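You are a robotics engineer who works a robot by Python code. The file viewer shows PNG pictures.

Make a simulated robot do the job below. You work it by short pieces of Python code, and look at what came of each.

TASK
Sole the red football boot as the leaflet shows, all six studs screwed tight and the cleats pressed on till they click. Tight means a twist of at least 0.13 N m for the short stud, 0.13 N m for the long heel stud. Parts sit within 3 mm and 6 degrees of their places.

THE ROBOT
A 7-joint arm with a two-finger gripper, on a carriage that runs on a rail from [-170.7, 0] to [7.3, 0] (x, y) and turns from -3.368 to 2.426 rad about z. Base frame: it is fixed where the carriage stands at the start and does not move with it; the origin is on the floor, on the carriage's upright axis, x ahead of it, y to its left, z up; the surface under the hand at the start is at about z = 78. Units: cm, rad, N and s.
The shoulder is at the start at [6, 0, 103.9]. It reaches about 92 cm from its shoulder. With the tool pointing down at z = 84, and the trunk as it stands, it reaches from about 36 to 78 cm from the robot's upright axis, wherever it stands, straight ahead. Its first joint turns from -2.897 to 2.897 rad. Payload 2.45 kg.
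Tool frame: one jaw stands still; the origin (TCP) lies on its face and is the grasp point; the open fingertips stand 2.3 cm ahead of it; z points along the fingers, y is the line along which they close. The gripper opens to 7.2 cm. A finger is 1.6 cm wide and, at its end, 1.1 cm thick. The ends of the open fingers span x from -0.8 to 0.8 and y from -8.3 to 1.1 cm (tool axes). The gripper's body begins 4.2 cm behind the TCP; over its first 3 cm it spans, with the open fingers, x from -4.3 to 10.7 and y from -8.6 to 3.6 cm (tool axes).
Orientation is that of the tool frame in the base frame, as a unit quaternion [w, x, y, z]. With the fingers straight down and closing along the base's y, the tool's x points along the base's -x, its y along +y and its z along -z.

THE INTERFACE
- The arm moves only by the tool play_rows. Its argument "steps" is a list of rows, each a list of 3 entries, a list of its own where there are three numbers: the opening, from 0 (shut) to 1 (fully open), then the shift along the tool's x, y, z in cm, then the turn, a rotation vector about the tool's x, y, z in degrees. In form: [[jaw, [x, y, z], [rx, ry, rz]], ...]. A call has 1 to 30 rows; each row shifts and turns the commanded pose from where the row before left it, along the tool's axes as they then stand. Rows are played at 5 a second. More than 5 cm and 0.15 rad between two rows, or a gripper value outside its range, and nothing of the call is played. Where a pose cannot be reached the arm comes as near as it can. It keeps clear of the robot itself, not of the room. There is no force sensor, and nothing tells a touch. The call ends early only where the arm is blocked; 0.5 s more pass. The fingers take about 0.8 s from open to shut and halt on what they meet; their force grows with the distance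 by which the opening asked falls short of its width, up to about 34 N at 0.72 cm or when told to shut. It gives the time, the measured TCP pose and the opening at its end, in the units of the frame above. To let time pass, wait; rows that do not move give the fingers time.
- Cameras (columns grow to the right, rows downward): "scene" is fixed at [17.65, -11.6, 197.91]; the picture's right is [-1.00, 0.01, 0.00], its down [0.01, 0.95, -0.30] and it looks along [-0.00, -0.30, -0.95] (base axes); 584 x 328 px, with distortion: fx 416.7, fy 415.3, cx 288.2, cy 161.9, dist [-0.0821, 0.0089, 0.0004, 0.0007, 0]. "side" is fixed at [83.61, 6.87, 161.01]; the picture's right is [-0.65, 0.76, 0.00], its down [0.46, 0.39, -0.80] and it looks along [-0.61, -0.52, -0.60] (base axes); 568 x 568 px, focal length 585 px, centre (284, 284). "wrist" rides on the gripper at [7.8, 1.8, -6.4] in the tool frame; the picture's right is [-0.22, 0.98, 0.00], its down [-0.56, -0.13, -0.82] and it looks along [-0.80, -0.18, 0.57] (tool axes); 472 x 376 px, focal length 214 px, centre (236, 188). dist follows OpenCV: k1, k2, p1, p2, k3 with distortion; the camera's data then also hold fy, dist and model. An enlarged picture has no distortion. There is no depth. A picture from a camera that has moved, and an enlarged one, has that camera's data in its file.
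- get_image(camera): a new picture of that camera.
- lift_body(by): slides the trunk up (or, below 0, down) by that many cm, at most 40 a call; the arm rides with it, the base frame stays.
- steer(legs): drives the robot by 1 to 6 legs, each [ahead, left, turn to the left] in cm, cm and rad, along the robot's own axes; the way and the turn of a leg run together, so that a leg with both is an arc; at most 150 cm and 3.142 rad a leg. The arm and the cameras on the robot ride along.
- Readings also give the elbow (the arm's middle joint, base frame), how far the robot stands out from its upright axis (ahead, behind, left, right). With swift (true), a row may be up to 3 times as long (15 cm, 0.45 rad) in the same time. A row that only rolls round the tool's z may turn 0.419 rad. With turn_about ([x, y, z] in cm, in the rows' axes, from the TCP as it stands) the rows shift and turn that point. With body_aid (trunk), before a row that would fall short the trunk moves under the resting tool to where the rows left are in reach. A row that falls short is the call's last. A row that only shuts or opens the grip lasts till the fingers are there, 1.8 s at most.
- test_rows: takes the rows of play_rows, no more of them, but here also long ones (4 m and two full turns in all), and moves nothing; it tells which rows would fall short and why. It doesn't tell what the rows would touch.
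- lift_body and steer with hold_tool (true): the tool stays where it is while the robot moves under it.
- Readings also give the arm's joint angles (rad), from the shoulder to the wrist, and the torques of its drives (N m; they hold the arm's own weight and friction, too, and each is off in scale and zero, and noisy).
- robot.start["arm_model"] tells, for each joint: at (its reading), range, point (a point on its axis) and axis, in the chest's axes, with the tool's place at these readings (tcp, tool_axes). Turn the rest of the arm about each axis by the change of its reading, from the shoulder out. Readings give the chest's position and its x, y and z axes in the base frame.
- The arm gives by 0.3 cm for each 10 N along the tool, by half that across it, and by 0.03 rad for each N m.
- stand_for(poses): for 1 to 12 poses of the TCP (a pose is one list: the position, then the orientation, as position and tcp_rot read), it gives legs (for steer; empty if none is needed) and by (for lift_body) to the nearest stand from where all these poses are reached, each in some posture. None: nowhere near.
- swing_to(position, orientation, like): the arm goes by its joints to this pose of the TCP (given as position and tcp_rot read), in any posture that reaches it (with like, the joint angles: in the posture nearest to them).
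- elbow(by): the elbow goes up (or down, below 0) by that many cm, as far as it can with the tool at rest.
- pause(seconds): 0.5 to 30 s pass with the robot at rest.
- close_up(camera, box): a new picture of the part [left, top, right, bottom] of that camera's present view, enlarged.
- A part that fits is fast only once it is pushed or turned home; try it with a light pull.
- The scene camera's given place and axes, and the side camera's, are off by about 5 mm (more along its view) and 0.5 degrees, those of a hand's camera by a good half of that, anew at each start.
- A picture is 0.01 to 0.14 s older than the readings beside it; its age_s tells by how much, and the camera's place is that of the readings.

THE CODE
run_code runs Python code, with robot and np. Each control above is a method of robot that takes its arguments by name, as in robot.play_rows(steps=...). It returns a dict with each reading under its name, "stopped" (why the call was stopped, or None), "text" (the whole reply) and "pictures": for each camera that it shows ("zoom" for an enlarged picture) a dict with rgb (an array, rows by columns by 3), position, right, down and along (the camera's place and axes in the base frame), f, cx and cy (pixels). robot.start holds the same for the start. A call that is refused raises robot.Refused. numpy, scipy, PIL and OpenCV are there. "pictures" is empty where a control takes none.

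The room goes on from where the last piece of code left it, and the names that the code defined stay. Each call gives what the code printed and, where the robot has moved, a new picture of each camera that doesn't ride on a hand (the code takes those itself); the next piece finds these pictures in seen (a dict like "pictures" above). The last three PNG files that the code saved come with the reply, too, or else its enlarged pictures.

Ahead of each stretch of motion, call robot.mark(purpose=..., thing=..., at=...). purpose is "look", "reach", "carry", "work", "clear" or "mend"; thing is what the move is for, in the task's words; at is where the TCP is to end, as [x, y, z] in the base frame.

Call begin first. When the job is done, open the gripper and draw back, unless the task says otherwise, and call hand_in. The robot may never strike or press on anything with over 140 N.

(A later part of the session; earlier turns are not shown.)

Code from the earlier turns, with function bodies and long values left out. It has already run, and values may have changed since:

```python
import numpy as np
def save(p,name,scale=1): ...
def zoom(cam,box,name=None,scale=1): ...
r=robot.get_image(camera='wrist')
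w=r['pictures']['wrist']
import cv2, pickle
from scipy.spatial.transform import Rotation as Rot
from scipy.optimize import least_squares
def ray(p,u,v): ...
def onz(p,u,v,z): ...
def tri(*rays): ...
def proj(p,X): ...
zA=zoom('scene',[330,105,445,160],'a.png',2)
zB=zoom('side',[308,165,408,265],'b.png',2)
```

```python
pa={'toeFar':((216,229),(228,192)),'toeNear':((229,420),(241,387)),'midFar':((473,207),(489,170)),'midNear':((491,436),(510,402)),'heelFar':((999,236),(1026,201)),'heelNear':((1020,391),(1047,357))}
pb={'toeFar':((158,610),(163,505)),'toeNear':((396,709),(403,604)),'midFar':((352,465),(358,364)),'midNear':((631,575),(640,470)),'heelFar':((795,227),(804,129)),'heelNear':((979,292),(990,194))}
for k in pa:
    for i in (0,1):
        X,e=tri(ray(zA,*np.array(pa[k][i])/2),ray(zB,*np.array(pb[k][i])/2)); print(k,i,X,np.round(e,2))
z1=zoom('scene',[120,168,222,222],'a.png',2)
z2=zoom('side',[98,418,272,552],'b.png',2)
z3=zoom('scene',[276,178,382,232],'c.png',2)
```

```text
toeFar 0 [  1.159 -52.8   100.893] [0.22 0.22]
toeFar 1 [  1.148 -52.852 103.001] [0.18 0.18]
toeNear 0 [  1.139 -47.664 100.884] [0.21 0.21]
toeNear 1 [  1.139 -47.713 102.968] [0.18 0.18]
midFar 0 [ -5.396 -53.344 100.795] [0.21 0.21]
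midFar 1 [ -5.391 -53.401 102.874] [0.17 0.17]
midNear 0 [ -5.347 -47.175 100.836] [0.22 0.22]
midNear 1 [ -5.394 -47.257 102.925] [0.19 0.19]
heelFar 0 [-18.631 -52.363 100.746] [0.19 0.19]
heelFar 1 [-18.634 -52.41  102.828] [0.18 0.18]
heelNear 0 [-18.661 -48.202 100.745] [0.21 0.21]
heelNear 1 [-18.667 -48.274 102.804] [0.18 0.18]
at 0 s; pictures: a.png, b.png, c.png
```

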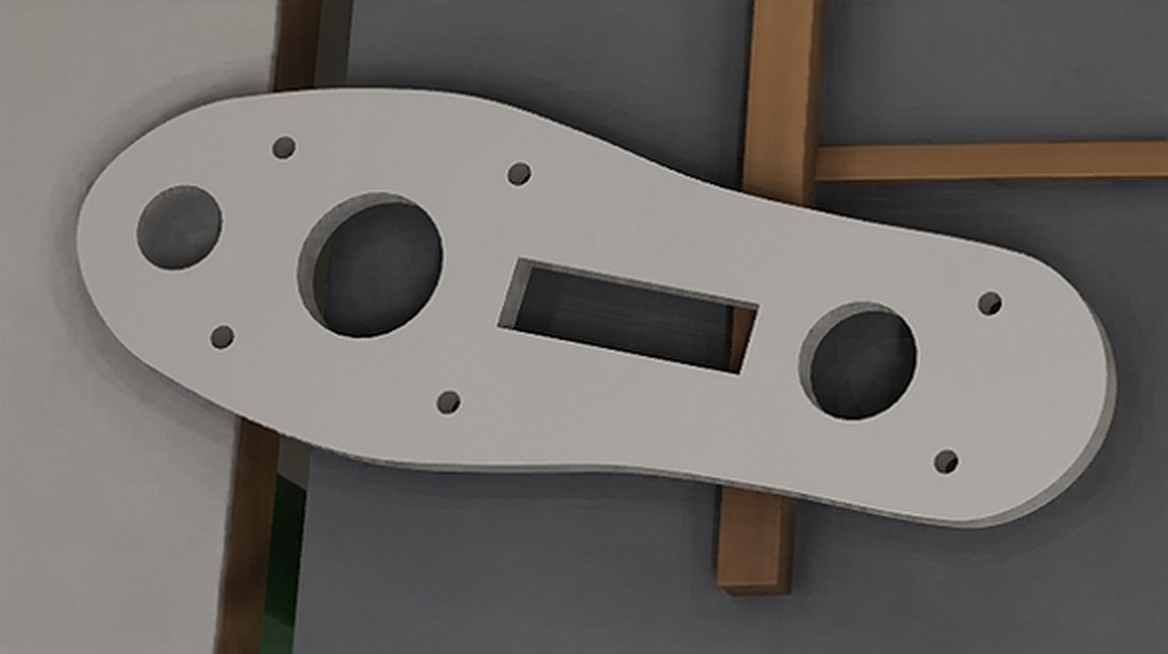

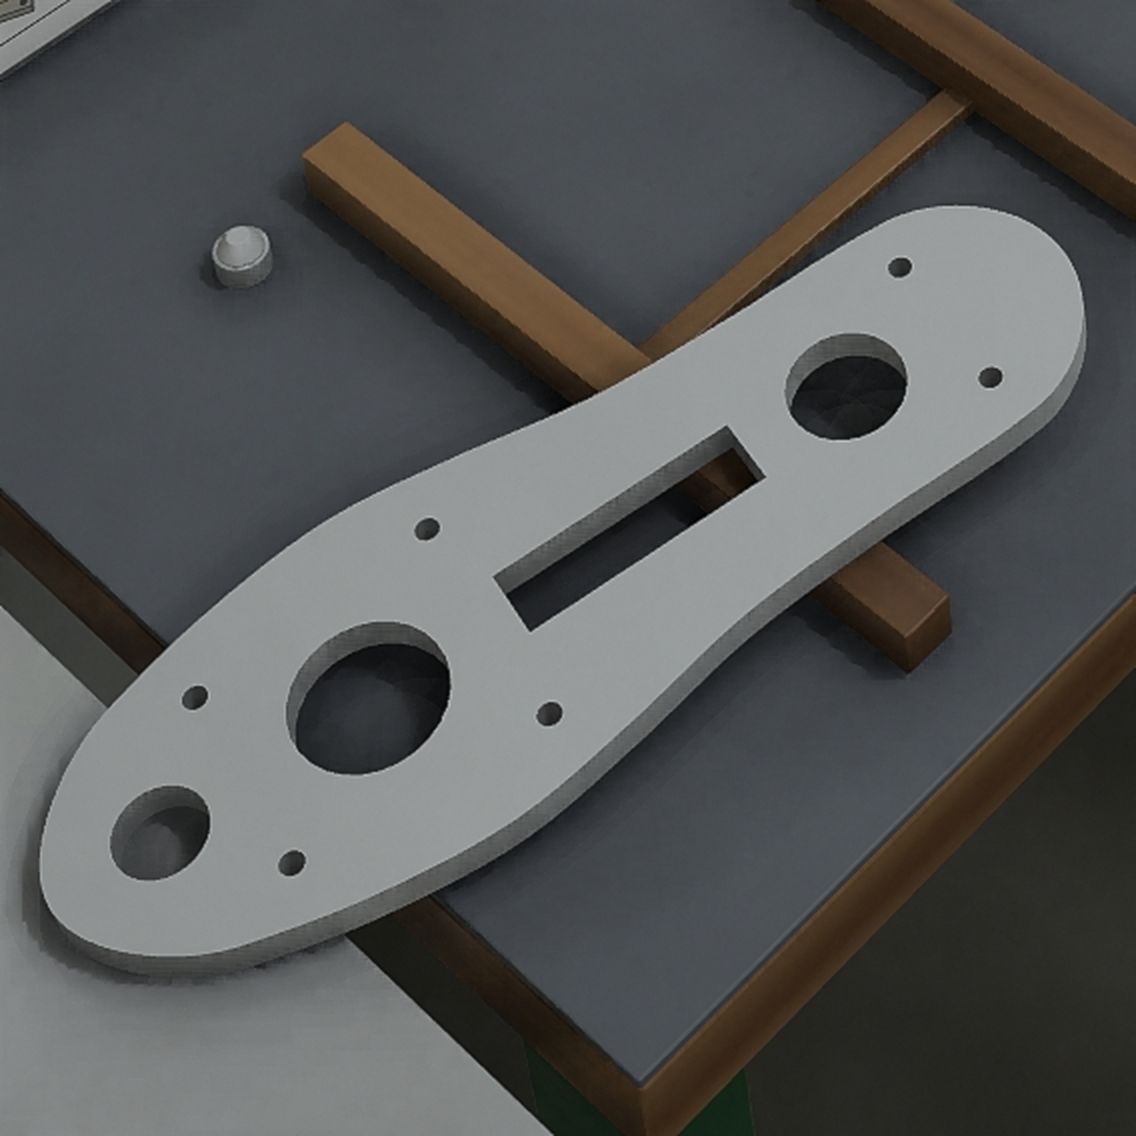

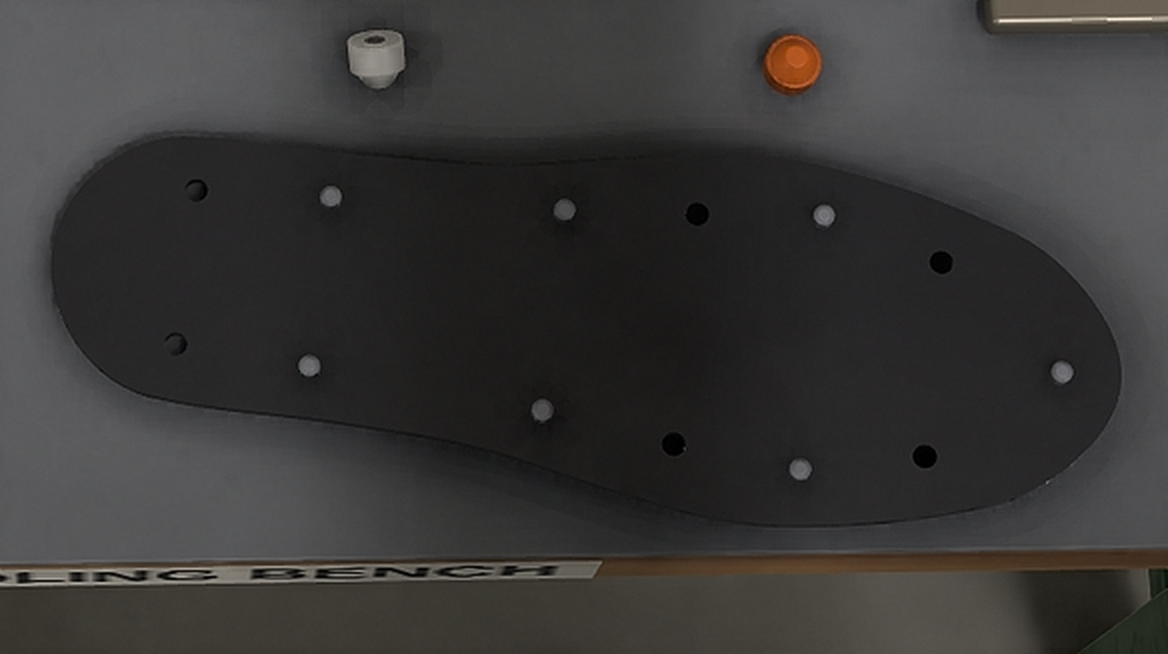

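```python
zM1,zM2,zO1=z1,z2,z3
mA={'toeFar':(284,147),'toeNear':(222,337),'midFar':(519,173),'midNear':(448,402),'heelFar':(989,303),'heelNear':(946,461),'s1':(519,257),'s2':(759,305),'s3':(739,374),'s4':(497,326)}
mB={'toeFar':(195,697),'toeNear':(292,862),'midFar':(427,528),'midNear':(549,713),'heelFar':(900,267),'heelNear':(990,376),'s1':(492,577),'s2':(727,425),'s3':(766,477),'s4':(530,632)}
for k in mA:
    X,e=tri(ray(zM1,*np.array(mA[k])/2),ray(zM2,*np.array(mB[k])/2)); print(k,X,np.round(e,2))
zO2=zoom('side',[308,290,424,406],'a.png',2)
z=zoom('wrist',[150,0,250,120],'b.png',2)
```

```text
toeFar [ 59.677 -44.209  80.9  ] [0.33 0.33]
toeNear [ 60.831 -39.2    80.861] [0.35 0.35]
midFar [ 53.354 -43.301  81.379] [0.34 0.34]
midNear [ 54.743 -37.338  81.288] [0.37 0.37]
heelFar [ 40.836 -39.476  82.292] [0.35 0.35]
heelNear [ 41.757 -35.453  82.22 ] [0.37 0.37]
s1 [ 53.21  -41.097  81.31 ] [0.35 0.35]
s2 [ 46.814 -39.624  81.839] [0.36 0.36]
s3 [ 47.224 -37.843  81.786] [0.36 0.36]
s4 [ 53.626 -39.278  81.324] [0.35 0.35]
at 0 s; pictures: a.png, b.png
```

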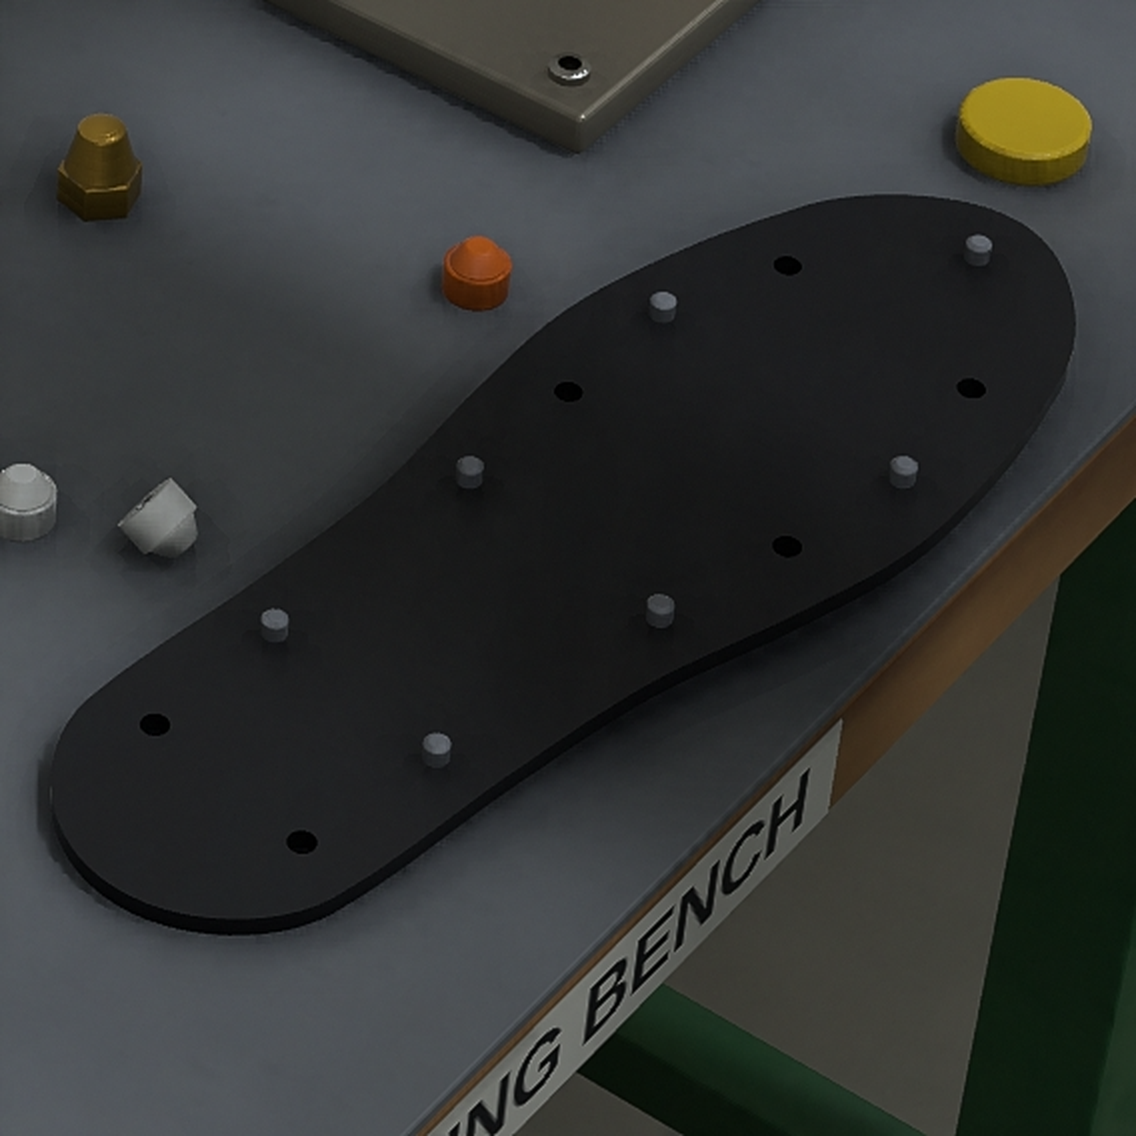

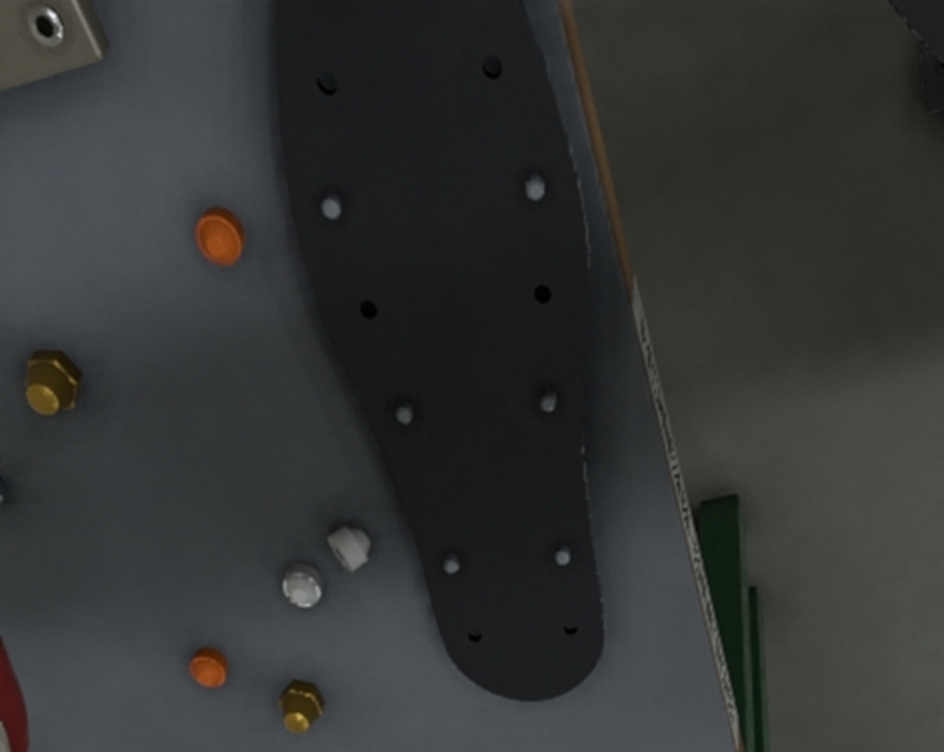

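```python
zW0=z
oA={'h1':(196,189),'h2':(176,343),'m1':(697,213),'m2':(673,443),'t1':(941,262),'t2':(925,456),'pH1':(331,195),'pH2':(309,365),'pM1':(565,208),'pM2':(542,409),'pF1':(824,214),'pF2':(801,468),'pT':(1062,371),'or':(796,55)}
oB={'h1':(154,724),'h2':(302,841),'m1':(568,391),'m2':(787,546),'t1':(787,265),'t2':(971,388),'pH1':(275,617),'pH2':(437,742),'pM1':(470,464),'pM2':(660,602),'pF1':(663,299),'pF2':(903,464),'pT':(978,242),'or':(478,245)}
for k in oA:
    X,e=tri(ray(zO1,*np.array(oA[k])/2),ray(zO2,*np.array(oB[k])/2)); print(k,X,np.round(e,2))
zP1=zoom('scene',[245,100,345,156],'a.png',2)
zP2=zoom('scene',[245,140,345,196],'b.png',2)
zP3=zoom('side',[225,275,340,390],'c.png',2)
```

```text
h1 [ 15.737 -40.013  79.445] [0.36 0.36]
h2 [ 16.339 -35.899  79.337] [0.38 0.38]
m1 [  2.491 -39.049  79.947] [0.36 0.36]
m2 [  3.411 -32.976  79.776] [0.37 0.37]
t1 [ -3.835 -37.595  80.172] [0.36 0.36]
t2 [ -3.101 -32.51   80.001] [0.38 0.38]
pH1 [ 12.172 -39.667  80.005] [0.36 0.36]
pH2 [ 12.868 -35.155  79.891] [0.38 0.38]
pM1 [  6.005 -39.17   80.217] [0.35 0.35]
pM2 [  6.83  -33.872  80.109] [0.39 0.39]
pF1 [ -0.782 -38.85   80.495] [0.36 0.36]
pF2 [  0.188 -32.208  80.27 ] [0.39 0.39]
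pT [ -6.704 -34.572  80.63 ] [0.37 0.37]
or [ -0.402 -43.361  79.807] [0.35 0.35]
at 0 s; pictures: a.png, b.png, c.png
```

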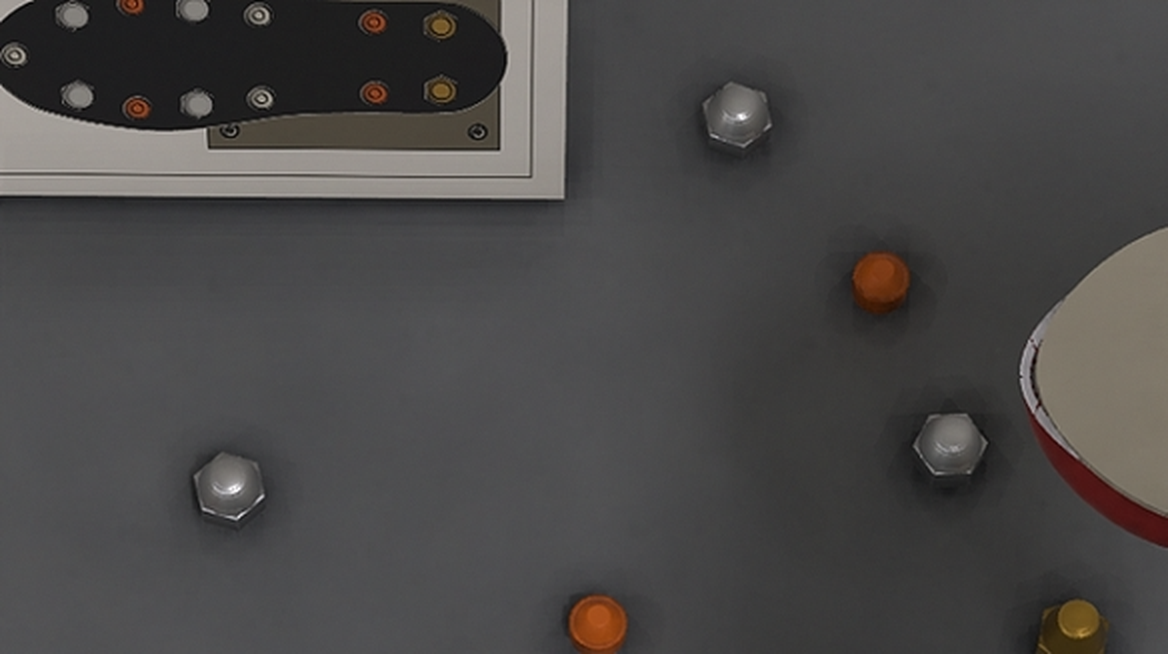

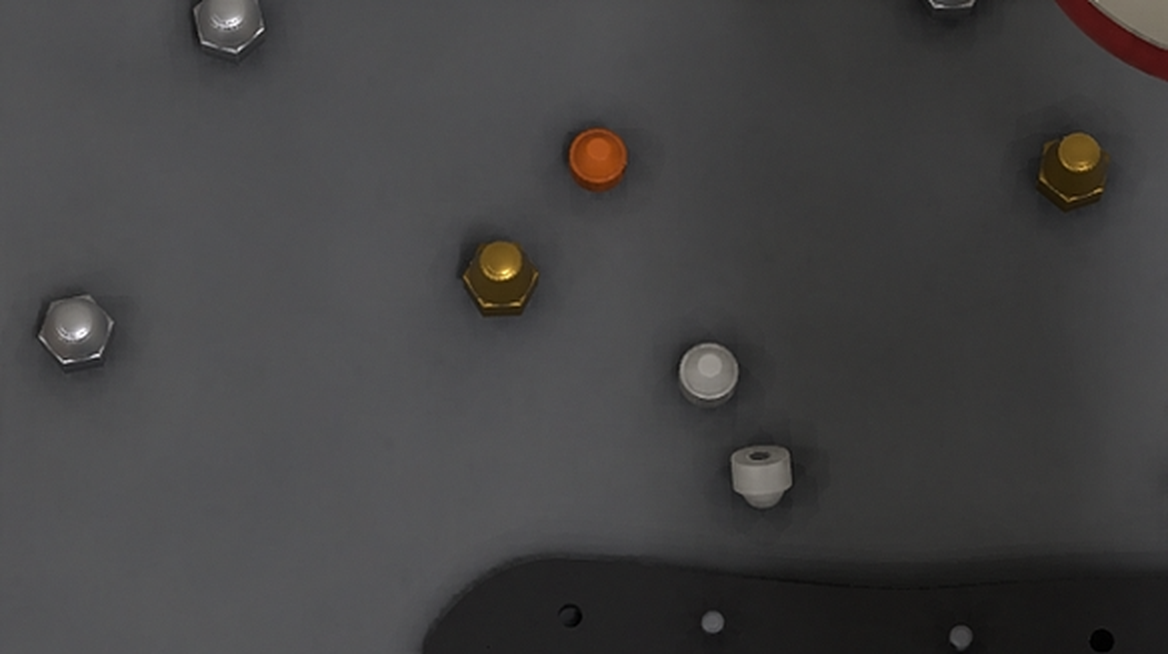

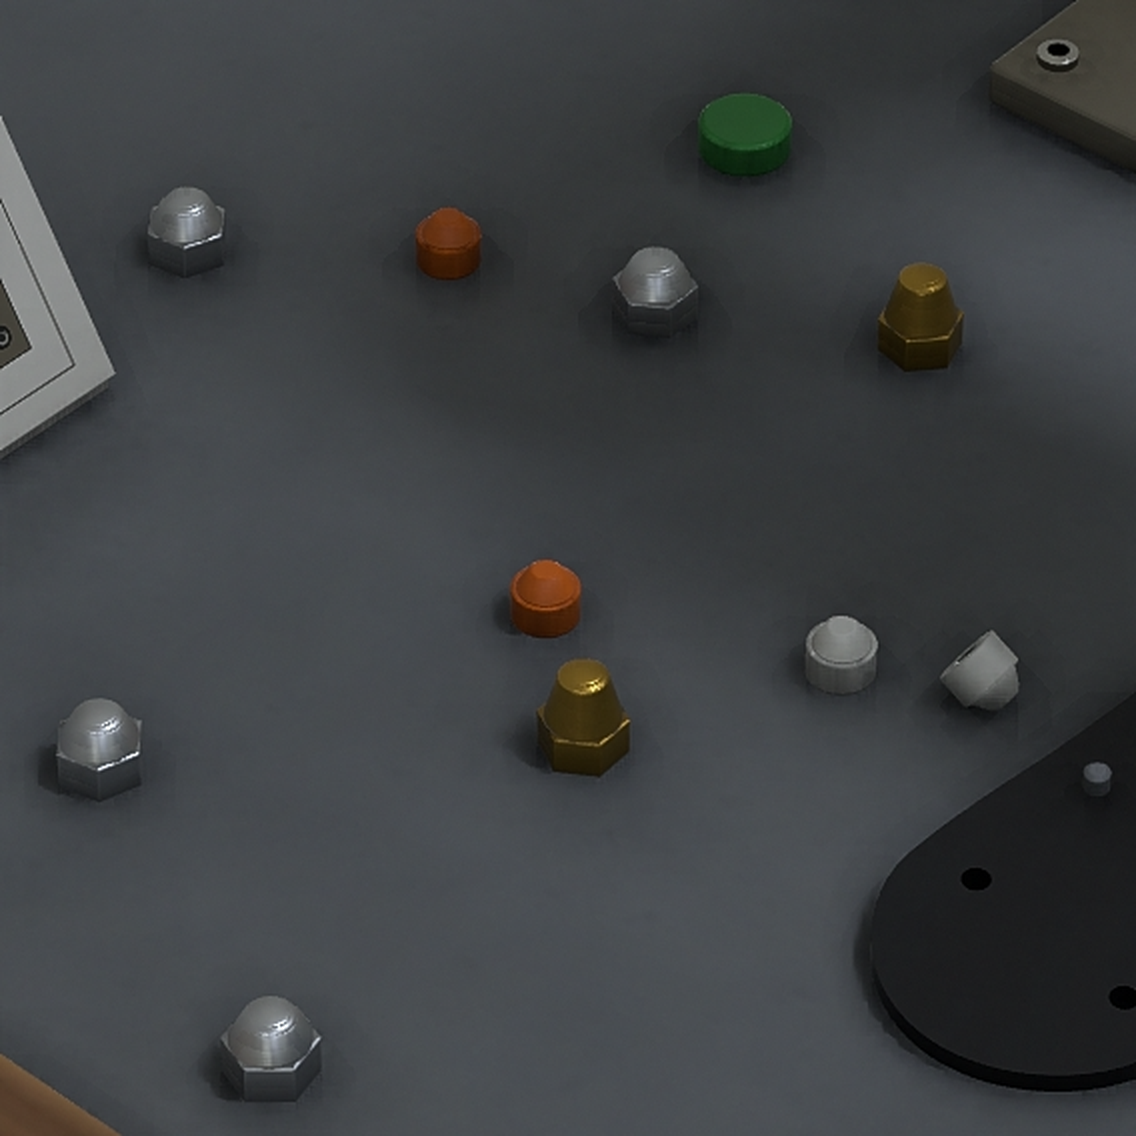

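```python
zF1=zoom('wrist',[190,110,310,260],'a.png',2.4)
zF2=zoom('wrist',[20,135,180,275],'b.png',2.4)
zF3=zoom('side',[440,60,535,155],'c.png',2)
r=robot.test_rows(steps=[[1,[-58,-12,35],[0,0,0]]]); print(r)
```

```text
{'stopped': None, 'text': 'every row is in reach', 'every row is in reach': '', 'pictures': {}}
at 0 s; pictures: scene, side, a.png, b.png, c.png
```

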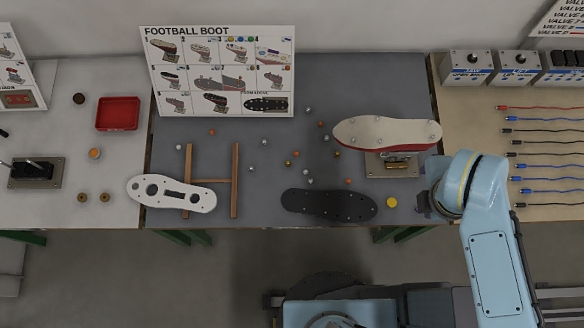

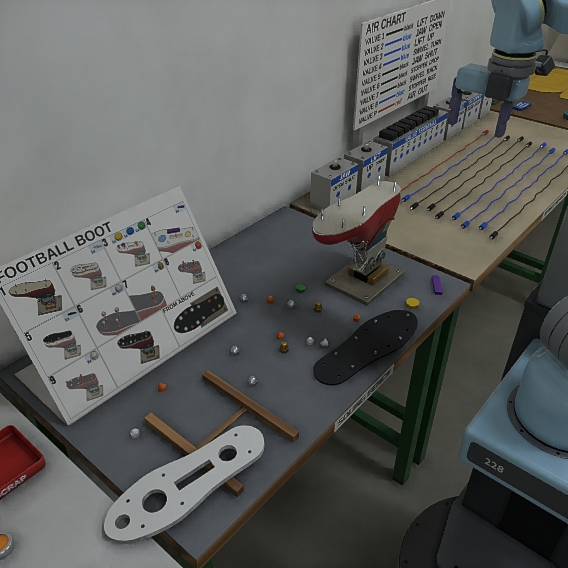

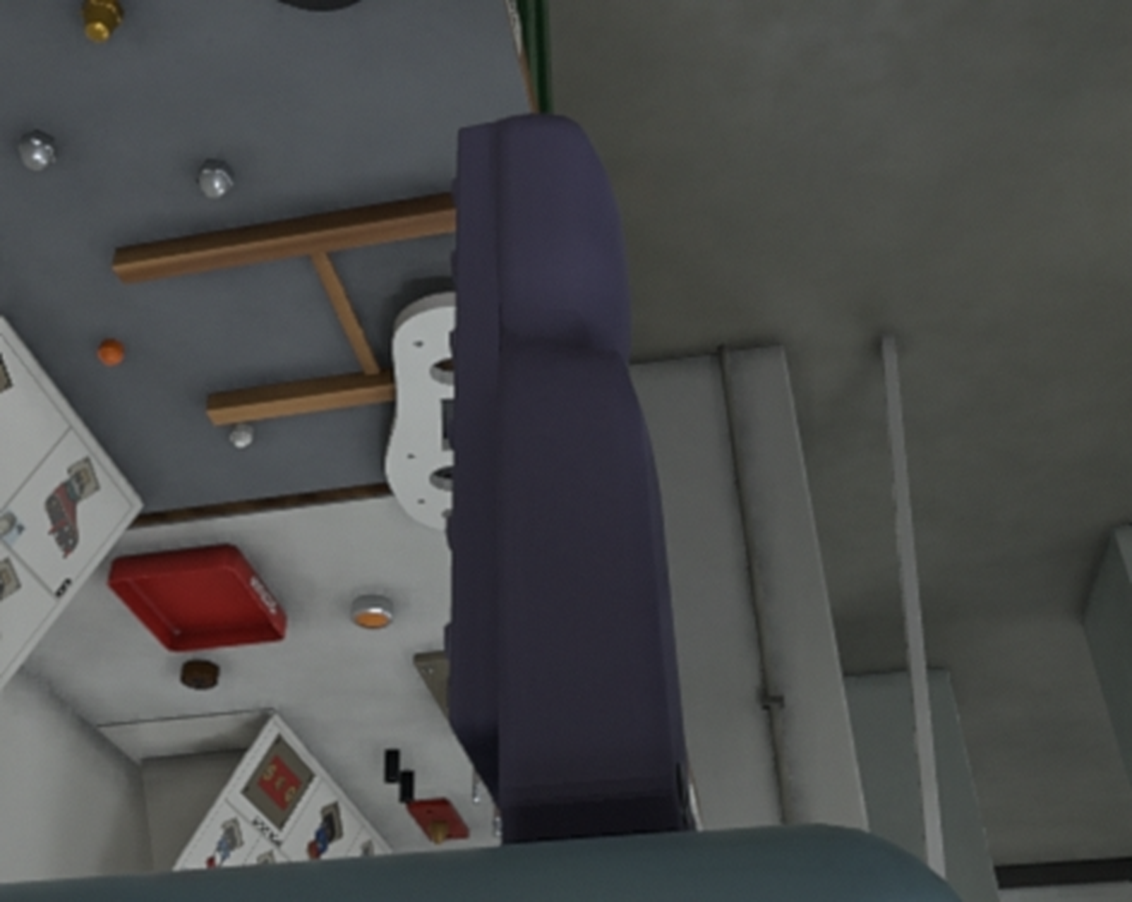

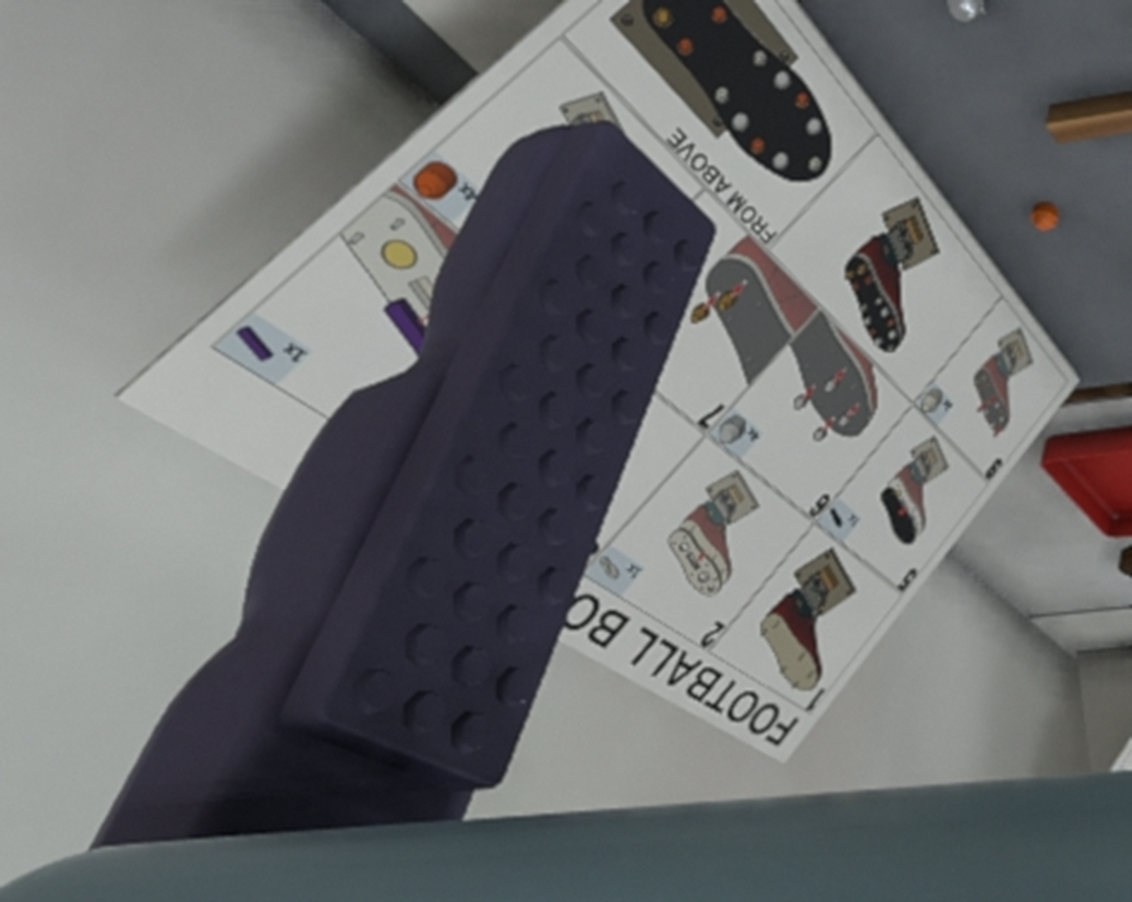

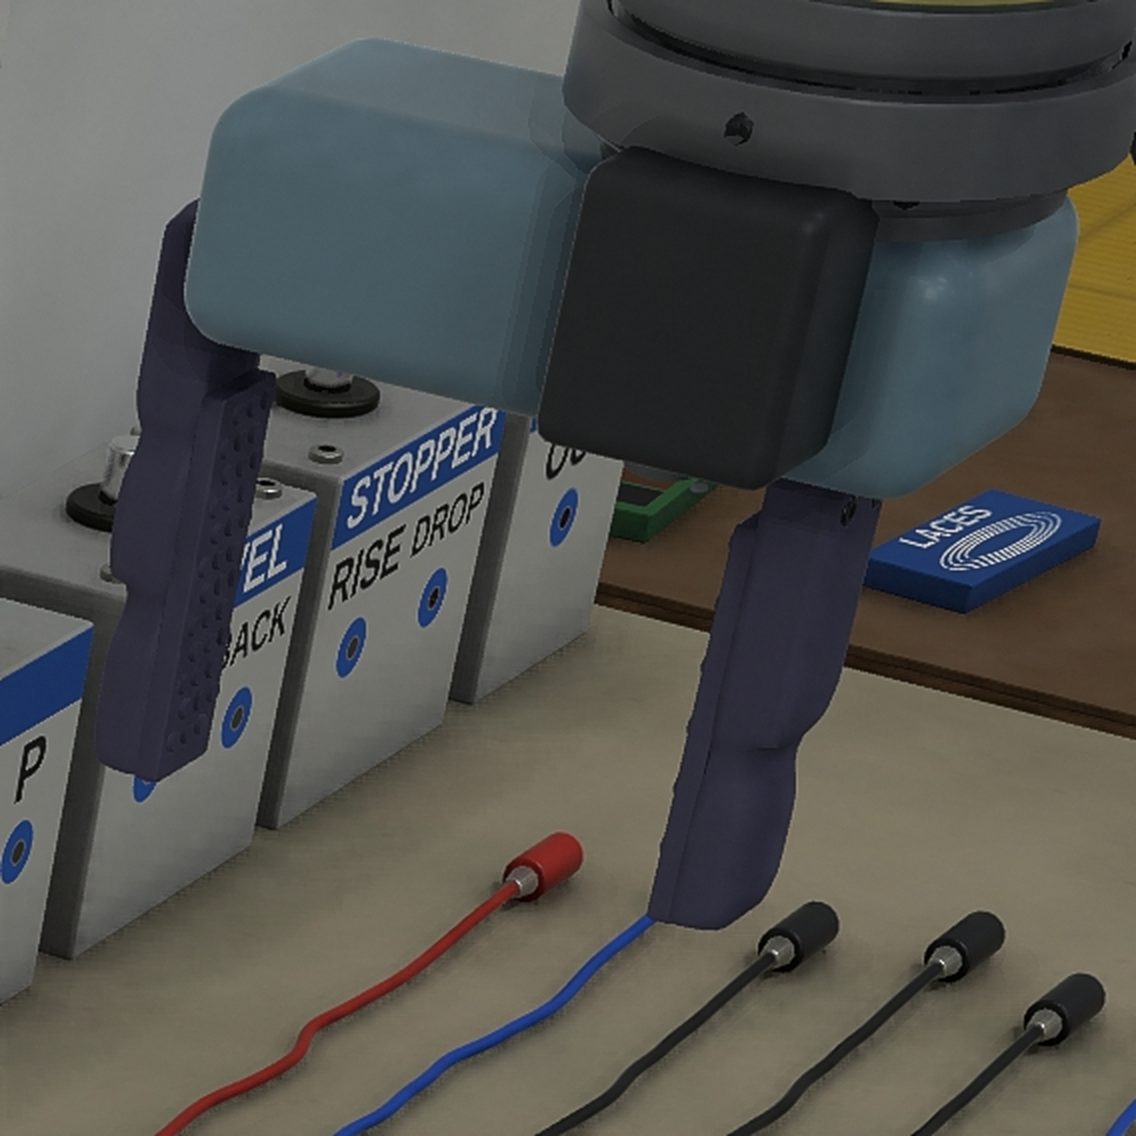

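```python
zW1=zoom('wrist',[35,55,135,135],'a.png',2.4)
zW2=zoom('wrist',[120,20,235,120],'b.png',2.4)
zW3=zoom('wrist',[150,120,240,192],'c.png',2.4)
for z in (zW1,zW2,zW3,zF1,zF2): print({k:v for k,v in z.items() if k!='rgb'})
r=robot.close_up(camera='wrist',box=[0,0,100,80]); print({k:v for k,v in r.items() if k!='pictures'})
```

```text
{'position': array([-16.64, -24.7 , 131.7 ]), 'right': array([ 0.219,  0.976, -0.001]), 'down': array([ 0.559, -0.125,  0.82 ]), 'along': array([ 0.8  , -0.18 , -0.573]), 'f': 1006.0, 'cx': 945.7, 'cy': 625.1, 'age_s': 0.03}
{'position': array([-16.64, -24.7 , 131.7 ]), 'right': array([ 0.219,  0.976, -0.001]), 'down': array([ 0.559, -0.125,  0.82 ]), 'along': array([ 0.8  , -0.18 , -0.573]), 'f': 804.8, 'cx': 456.0, 'cy': 631.7, 'age_s': 0.03}
{'position': array([-16.64, -24.7 , 131.7 ]), 'right': array([ 0.219,  0.976, -0.001]), 'down': array([ 0.559, -0.125,  0.82 ]), 'along': array([ 0.8  , -0.18 , -0.573]), 'f': 1117.7, 'cx': 450.1, 'cy': 355.1, 'age_s': 0.03}
{'position': array([-16.64, -24.7 , 131.7 ]), 'right': array([ 0.219,  0.976, -0.001]), 'down': array([ 0.559, -0.125,  0.82 ]), 'along': array([ 0.8  , -0.18 , -0.573]), 'f': 536.5, 'cx': 200.9, 'cy': 195.5, 'age_s': 0.03}
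{'position': array([-16.64, -24.7 , 131.7 ]), 'right': array([ 0.219,  0.976, -0.001]), 'down': array([ 0.559, -0.125,  0.82 ]), 'along': array([ 0.8  , -0.18 , -0.573]), 'f': 574.8, 'cx': 601.3, 'cy': 142.3, 'age_s': 0.03}
{'stopped': None, 'text': '4.70 times; it has an f, cx and cy of its own', '4.70 times; it has an f, cx and cy of its own': ''}
at 0 s; pictures: a.png, b.png, c.png
```

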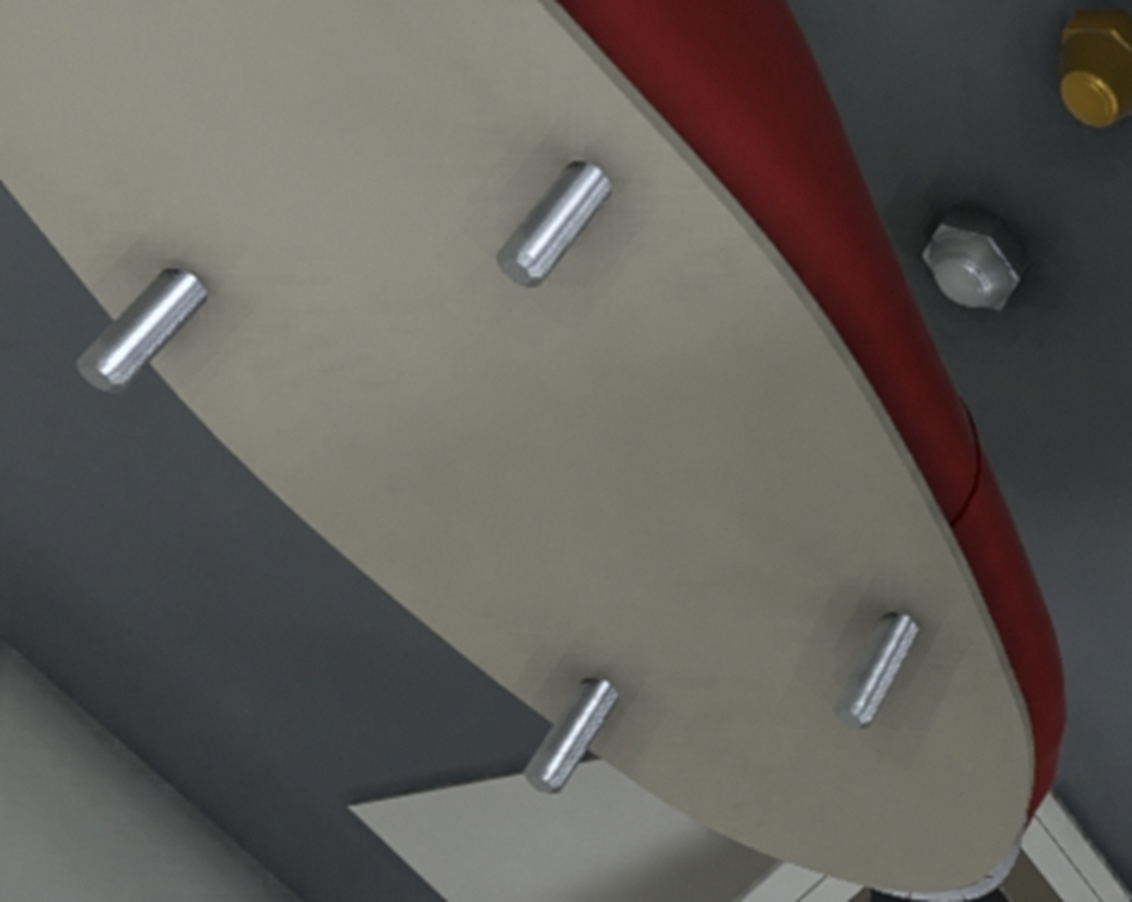

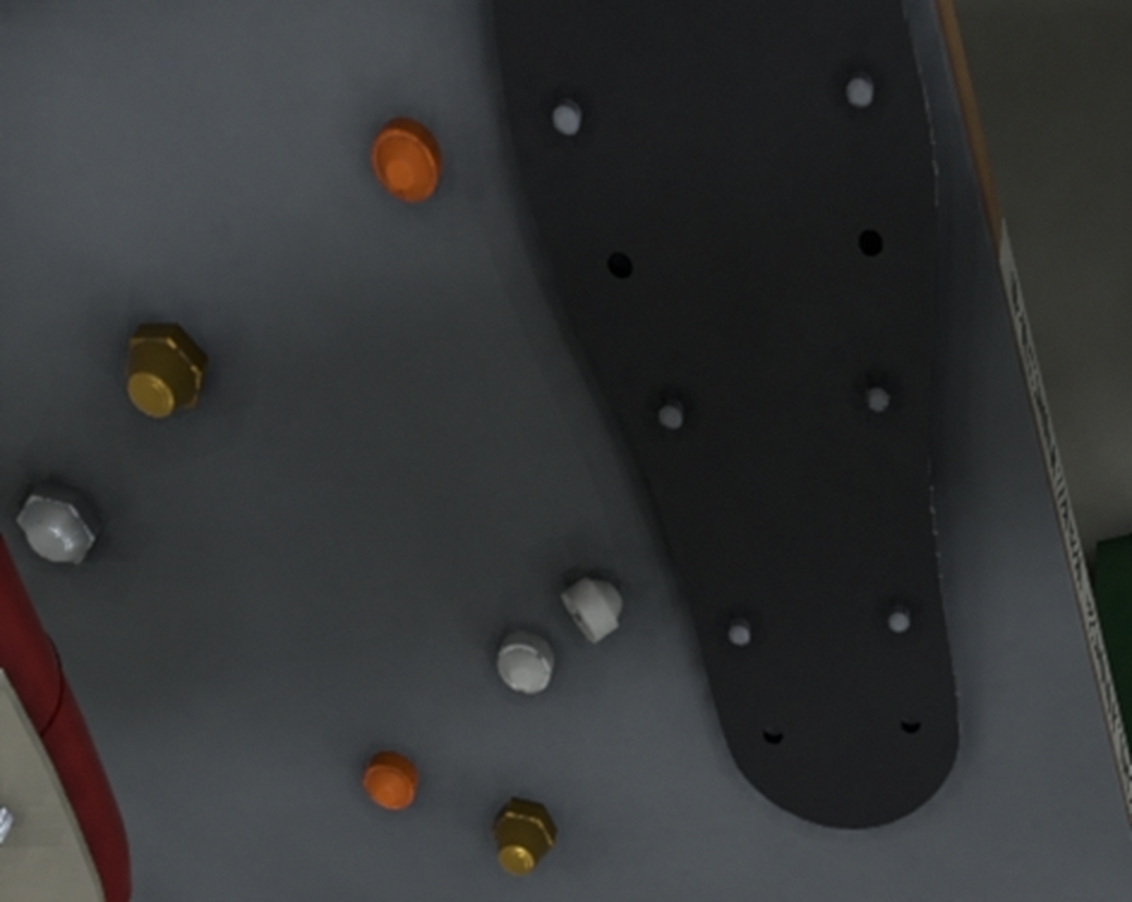

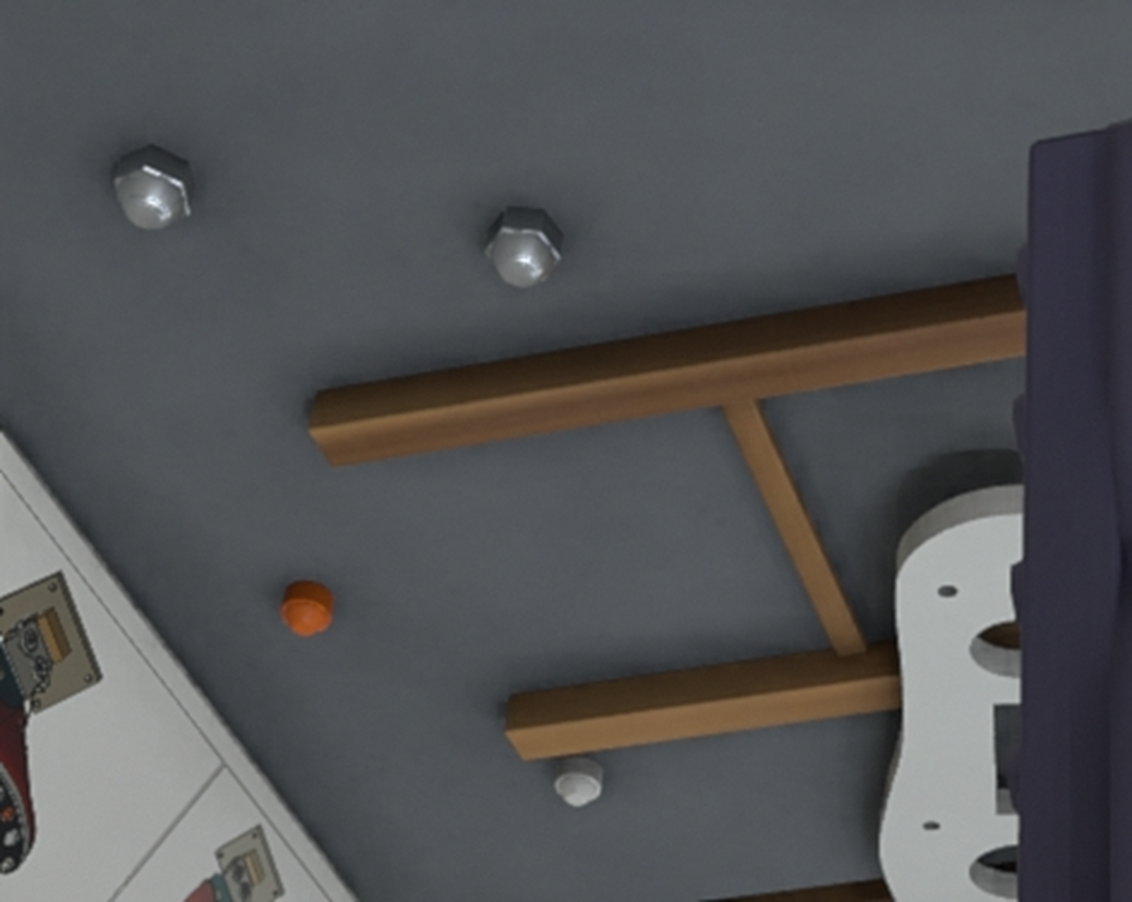

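```python
def q2R(q): return Rot.from_quat([q[1],q[2],q[3],q[0]]).as_matrix()
def R2q(R):
    q=Rot.from_matrix(R).as_quat(); return [float(q[3]),float(q[0]),float(q[1]),float(q[2])]
def camR(p):
    M=np.c_[p['right'],p['down'],p['along']]; U,_,Vt=np.linalg.svd(M); return U@Vt
st0=robot.start
P0=np.array(st0['position']);R0=q2R(st0['tcp_rot'])
print(st0['position'],st0['tcp_rot'])
print('given mount',R0.T@(zW1['position']-P0)); print(R0.T@camR(zW1))
OBS=[]  # (cam, pic, name, uv, sigma_px)
def add(cam,p,d,s=2.0,sig=0.7,pre=''):
    for k,uv in d.items(): OBS.append((cam,{kk:vv for kk,vv in p.items() if kk!='rgb'},pre+k,np.array(uv,float)/s,sig))
add('scene',zA,{k+'0':v[0] for k,v in pa.items()},pre='pin');add('scene',zA,{k+'1':v[1] for k,v in pa.items()},pre='pin')
add('side',zB,{k+'0':v[0] for k,v in pb.items()},pre='pin');add('side',zB,{k+'1':v[1] for k,v in pb.items()},pre='pin')
add('scene',zM1,mA,pre='M',sig=0.5);add('side',zM2,mB,pre='M',sig=0.5)
add('scene',zO1,oA,pre='O',sig=0.6);add('side',zO2,oB,pre='O',sig=0.6)
add('wrist',zW1,{'midFar0':(184,290),'midFar1':(99,372),'midNear0':(587,183),'midNear1':(520,268),'toeFar0':(600,692),'toeFar1':(543,778),'toeNear0':(902,626),'toeNear1':(854,714)},s=2.4,pre='pin',sig=1.2)
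add('wrist',zW2,{'m1':(620,265),'m2':(870,243),'pF1':(567,119),'pF2':(860,93),'pM1':(670,417),'pM2':(878,400),'pH1':(739,634),'pH2':(899,622),'h1':(773,734),'h2':(910,724),'or':(404,174)},s=2.4,pre='O',sig=0.7)
add('wrist',zW3,{'heelFar':(947,591),'midFar':(931,826)},s=2.4,pre='M')
add('wrist',zW2,{'g1':(150,397),'g2':(517,859)},s=2.4); add('scene',zP2,{'g1':(1079,151),'g2':(501,259)}); add('side',zP3,{'g1':(923,278),'g2':(584,675)})
add('wrist',zW3,{'f1':(1031,143)},s=2.4,sig=4); add('wrist',zF2,{'f2':(612,120),'f3':(718,230)},s=2.4,sig=3)
add('side',zF3,{'f4':(648,919),'f3':(157,783),'f2':(207,753)},sig=2)
FIX={'f1':P0+R0@[0.8,0,2.3],'f2':P0+R0@[0.8,-7.19,2.3],'f3':P0+R0@[-0.8,-7.19,2.3],'f4':P0+R0@[-0.8,0,2.3]}
CAL={c:np.zeros(6) for c in ('scene','side','wrist')}
def corr(cam,p,cal=None):
    c=(cal or CAL)[cam]; R=camR(p); q=dict(p)
    q['position']=np.array(p['position'])+R@c[:3]
    R2=R@Rot.from_rotvec(c[3:]).as_matrix()
    q['right'],q['down'],q['along']=R2.T
    return q
def BA(extra=None,verbose=True):
    names=sorted({o[2] for o in OBS}-set(FIX))
    X0=[tri(*[ray(corr(o[0],o[1]),*o[3]) for o in OBS if o[2]==n])[0] for n in names]
    def unpack(x):
        cal={c:x[6*i:6*i+6] for i,c in enumerate(('scene','side','wrist'))}
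        pts=dict(zip(names,x[18:].reshape(-1,3))); pts.update(FIX); return cal,pts
    def res(x):
        cal,pts=unpack(x); r=[]; cache={}
        for cam,p,n,uv,sig in OBS:
            key=(cam,p['f'],p['cx'],p['cy'],tuple(p['position']))
            if key not in cache: cache[key]=corr(cam,p,cal)
            r+=list((proj(cache[key],pts[n])[0]-uv)/sig)
        for c,sp,sr in (('scene',0.4,0.006),('side',0.4,0.006),('wrist',0.2,0.004)):
            r+=list(cal[c][:3]/np.array([sp,sp,sp*1.5]))+list(cal[c][3:]/sr)
        for i in '01':
            zs=np.array([pts['pin'+k+i][2] for k in pa]); r+=list((zs-zs.mean())/0.01)
        for k in pa: r+=list((pts['pin'+k+'0']-pts['pin'+k+'1'])[:2]/0.02)
        r.append((pts['g1'][2]-pts['g2'][2])/0.02)
        if extra: r+=extra(pts)
        return np.array(r)
    x0=np.r_[CAL['scene'],CAL['side'],CAL['wrist'],np.ravel(X0)]
    s=least_squares(res,x0,x_scale=np.r_[np.tile([1,1,1,.01,.01,.01],3),np.ones(len(x0)-18)])
    cal,pts=unpack(s.x); CAL.update({k:v.copy() for k,v in cal.items()})
    if verbose:
        print('cost',s.cost,len(s.fun)); 
        for c in CAL: print(c,CAL[c][:3],np.degrees(CAL[c][3:]))
        for i,o in enumerate(OBS):
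            e=s.fun[2*i:2*i+2]
            if np.abs(e).max()>2: print('  out',o[0],o[2],e*o[4])
    return pts
PT=BA()
for k,v in PT.items(): print(k,v)
```

```text
[-8.77, -26.24, 125.39] [0.0, 0.0, 1.0, 0.0]
given mount [ 7.87  1.54 -6.31]
[[-0.219 -0.559 -0.8  ]
 [ 0.976 -0.125 -0.18 ]
 [ 0.001 -0.82   0.573]]
cost 29.680623120009358 253
scene [ 0.619 -0.166  0.761] [0.64  0.076 0.11 ]
side [ 0.038 -0.322  0.35 ] [ 0.121 -0.127 -0.057]
wrist [ 0.276 -0.055  0.074] [-0.015  0.054 -0.015]
MheelFar [ 39.981 -40.989  81.425]
MheelNear [ 40.905 -36.928  81.332]
MmidFar [ 52.606 -44.955  80.287]
MmidNear [ 54.001 -38.935  80.139]
Ms1 [ 52.456 -42.729  80.2  ]
Ms2 [ 46.    -41.183  80.859]
Ms3 [ 46.412 -39.385  80.794]
Ms4 [ 52.874 -40.889  80.203]
MtoeFar [ 59.004 -45.94   79.662]
MtoeNear [ 60.166 -40.875  79.58 ]
Oh1 [ 14.8   -41.411  78.897]
Oh2 [ 15.417 -37.266  78.799]
Om1 [  1.582 -40.371  79.584]
Om2 [  2.515 -34.271  79.405]
Oor [ -1.303 -44.672  79.479]
OpF1 [ -1.69  -40.152  80.159]
OpF2 [ -0.673 -33.471  79.967]
OpH1 [ 11.238 -41.042  79.511]
OpH2 [ 11.946 -36.5    79.395]
OpM1 [  5.092 -40.505  79.819]
OpM2 [  5.923 -35.18   79.696]
OpT [ -7.561 -35.826  80.384]
Ot1 [ -4.718 -38.878  79.884]
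Ot2 [ -3.967 -33.769  79.713]
g1 [  1.567 -53.058  80.211]
g2 [ 16.391 -50.365  80.206]
pinheelFar0 [-19.409 -53.48  100.757]
pinheelFar1 [-19.405 -53.487 102.858]
pinheelNear0 [-19.414 -49.302 100.758]
pinheelNear1 [-19.406 -49.312 102.857]
pinmidFar0 [ -6.19  -54.506 100.758]
pinmidFar1 [ -6.196 -54.513 102.855]
pinmidNear0 [ -6.179 -48.337 100.757]
pinmidNear1 [ -6.185 -48.345 102.861]
pintoeFar0 [  0.288 -54.025 100.756]
pintoeFar1 [  0.282 -54.032 102.859]
pintoeNear0 [  0.296 -48.835 100.756]
pintoeNear1 [  0.296 -48.84  102.856]
f1 [ -9.57 -26.24 123.09]
f2 [ -9.57 -33.43 123.09]
f3 [ -7.97 -33.43 123.09]
f4 [ -7.97 -26.24 123.09]
at 0 s; pictures: none, as the robot has not moved
```

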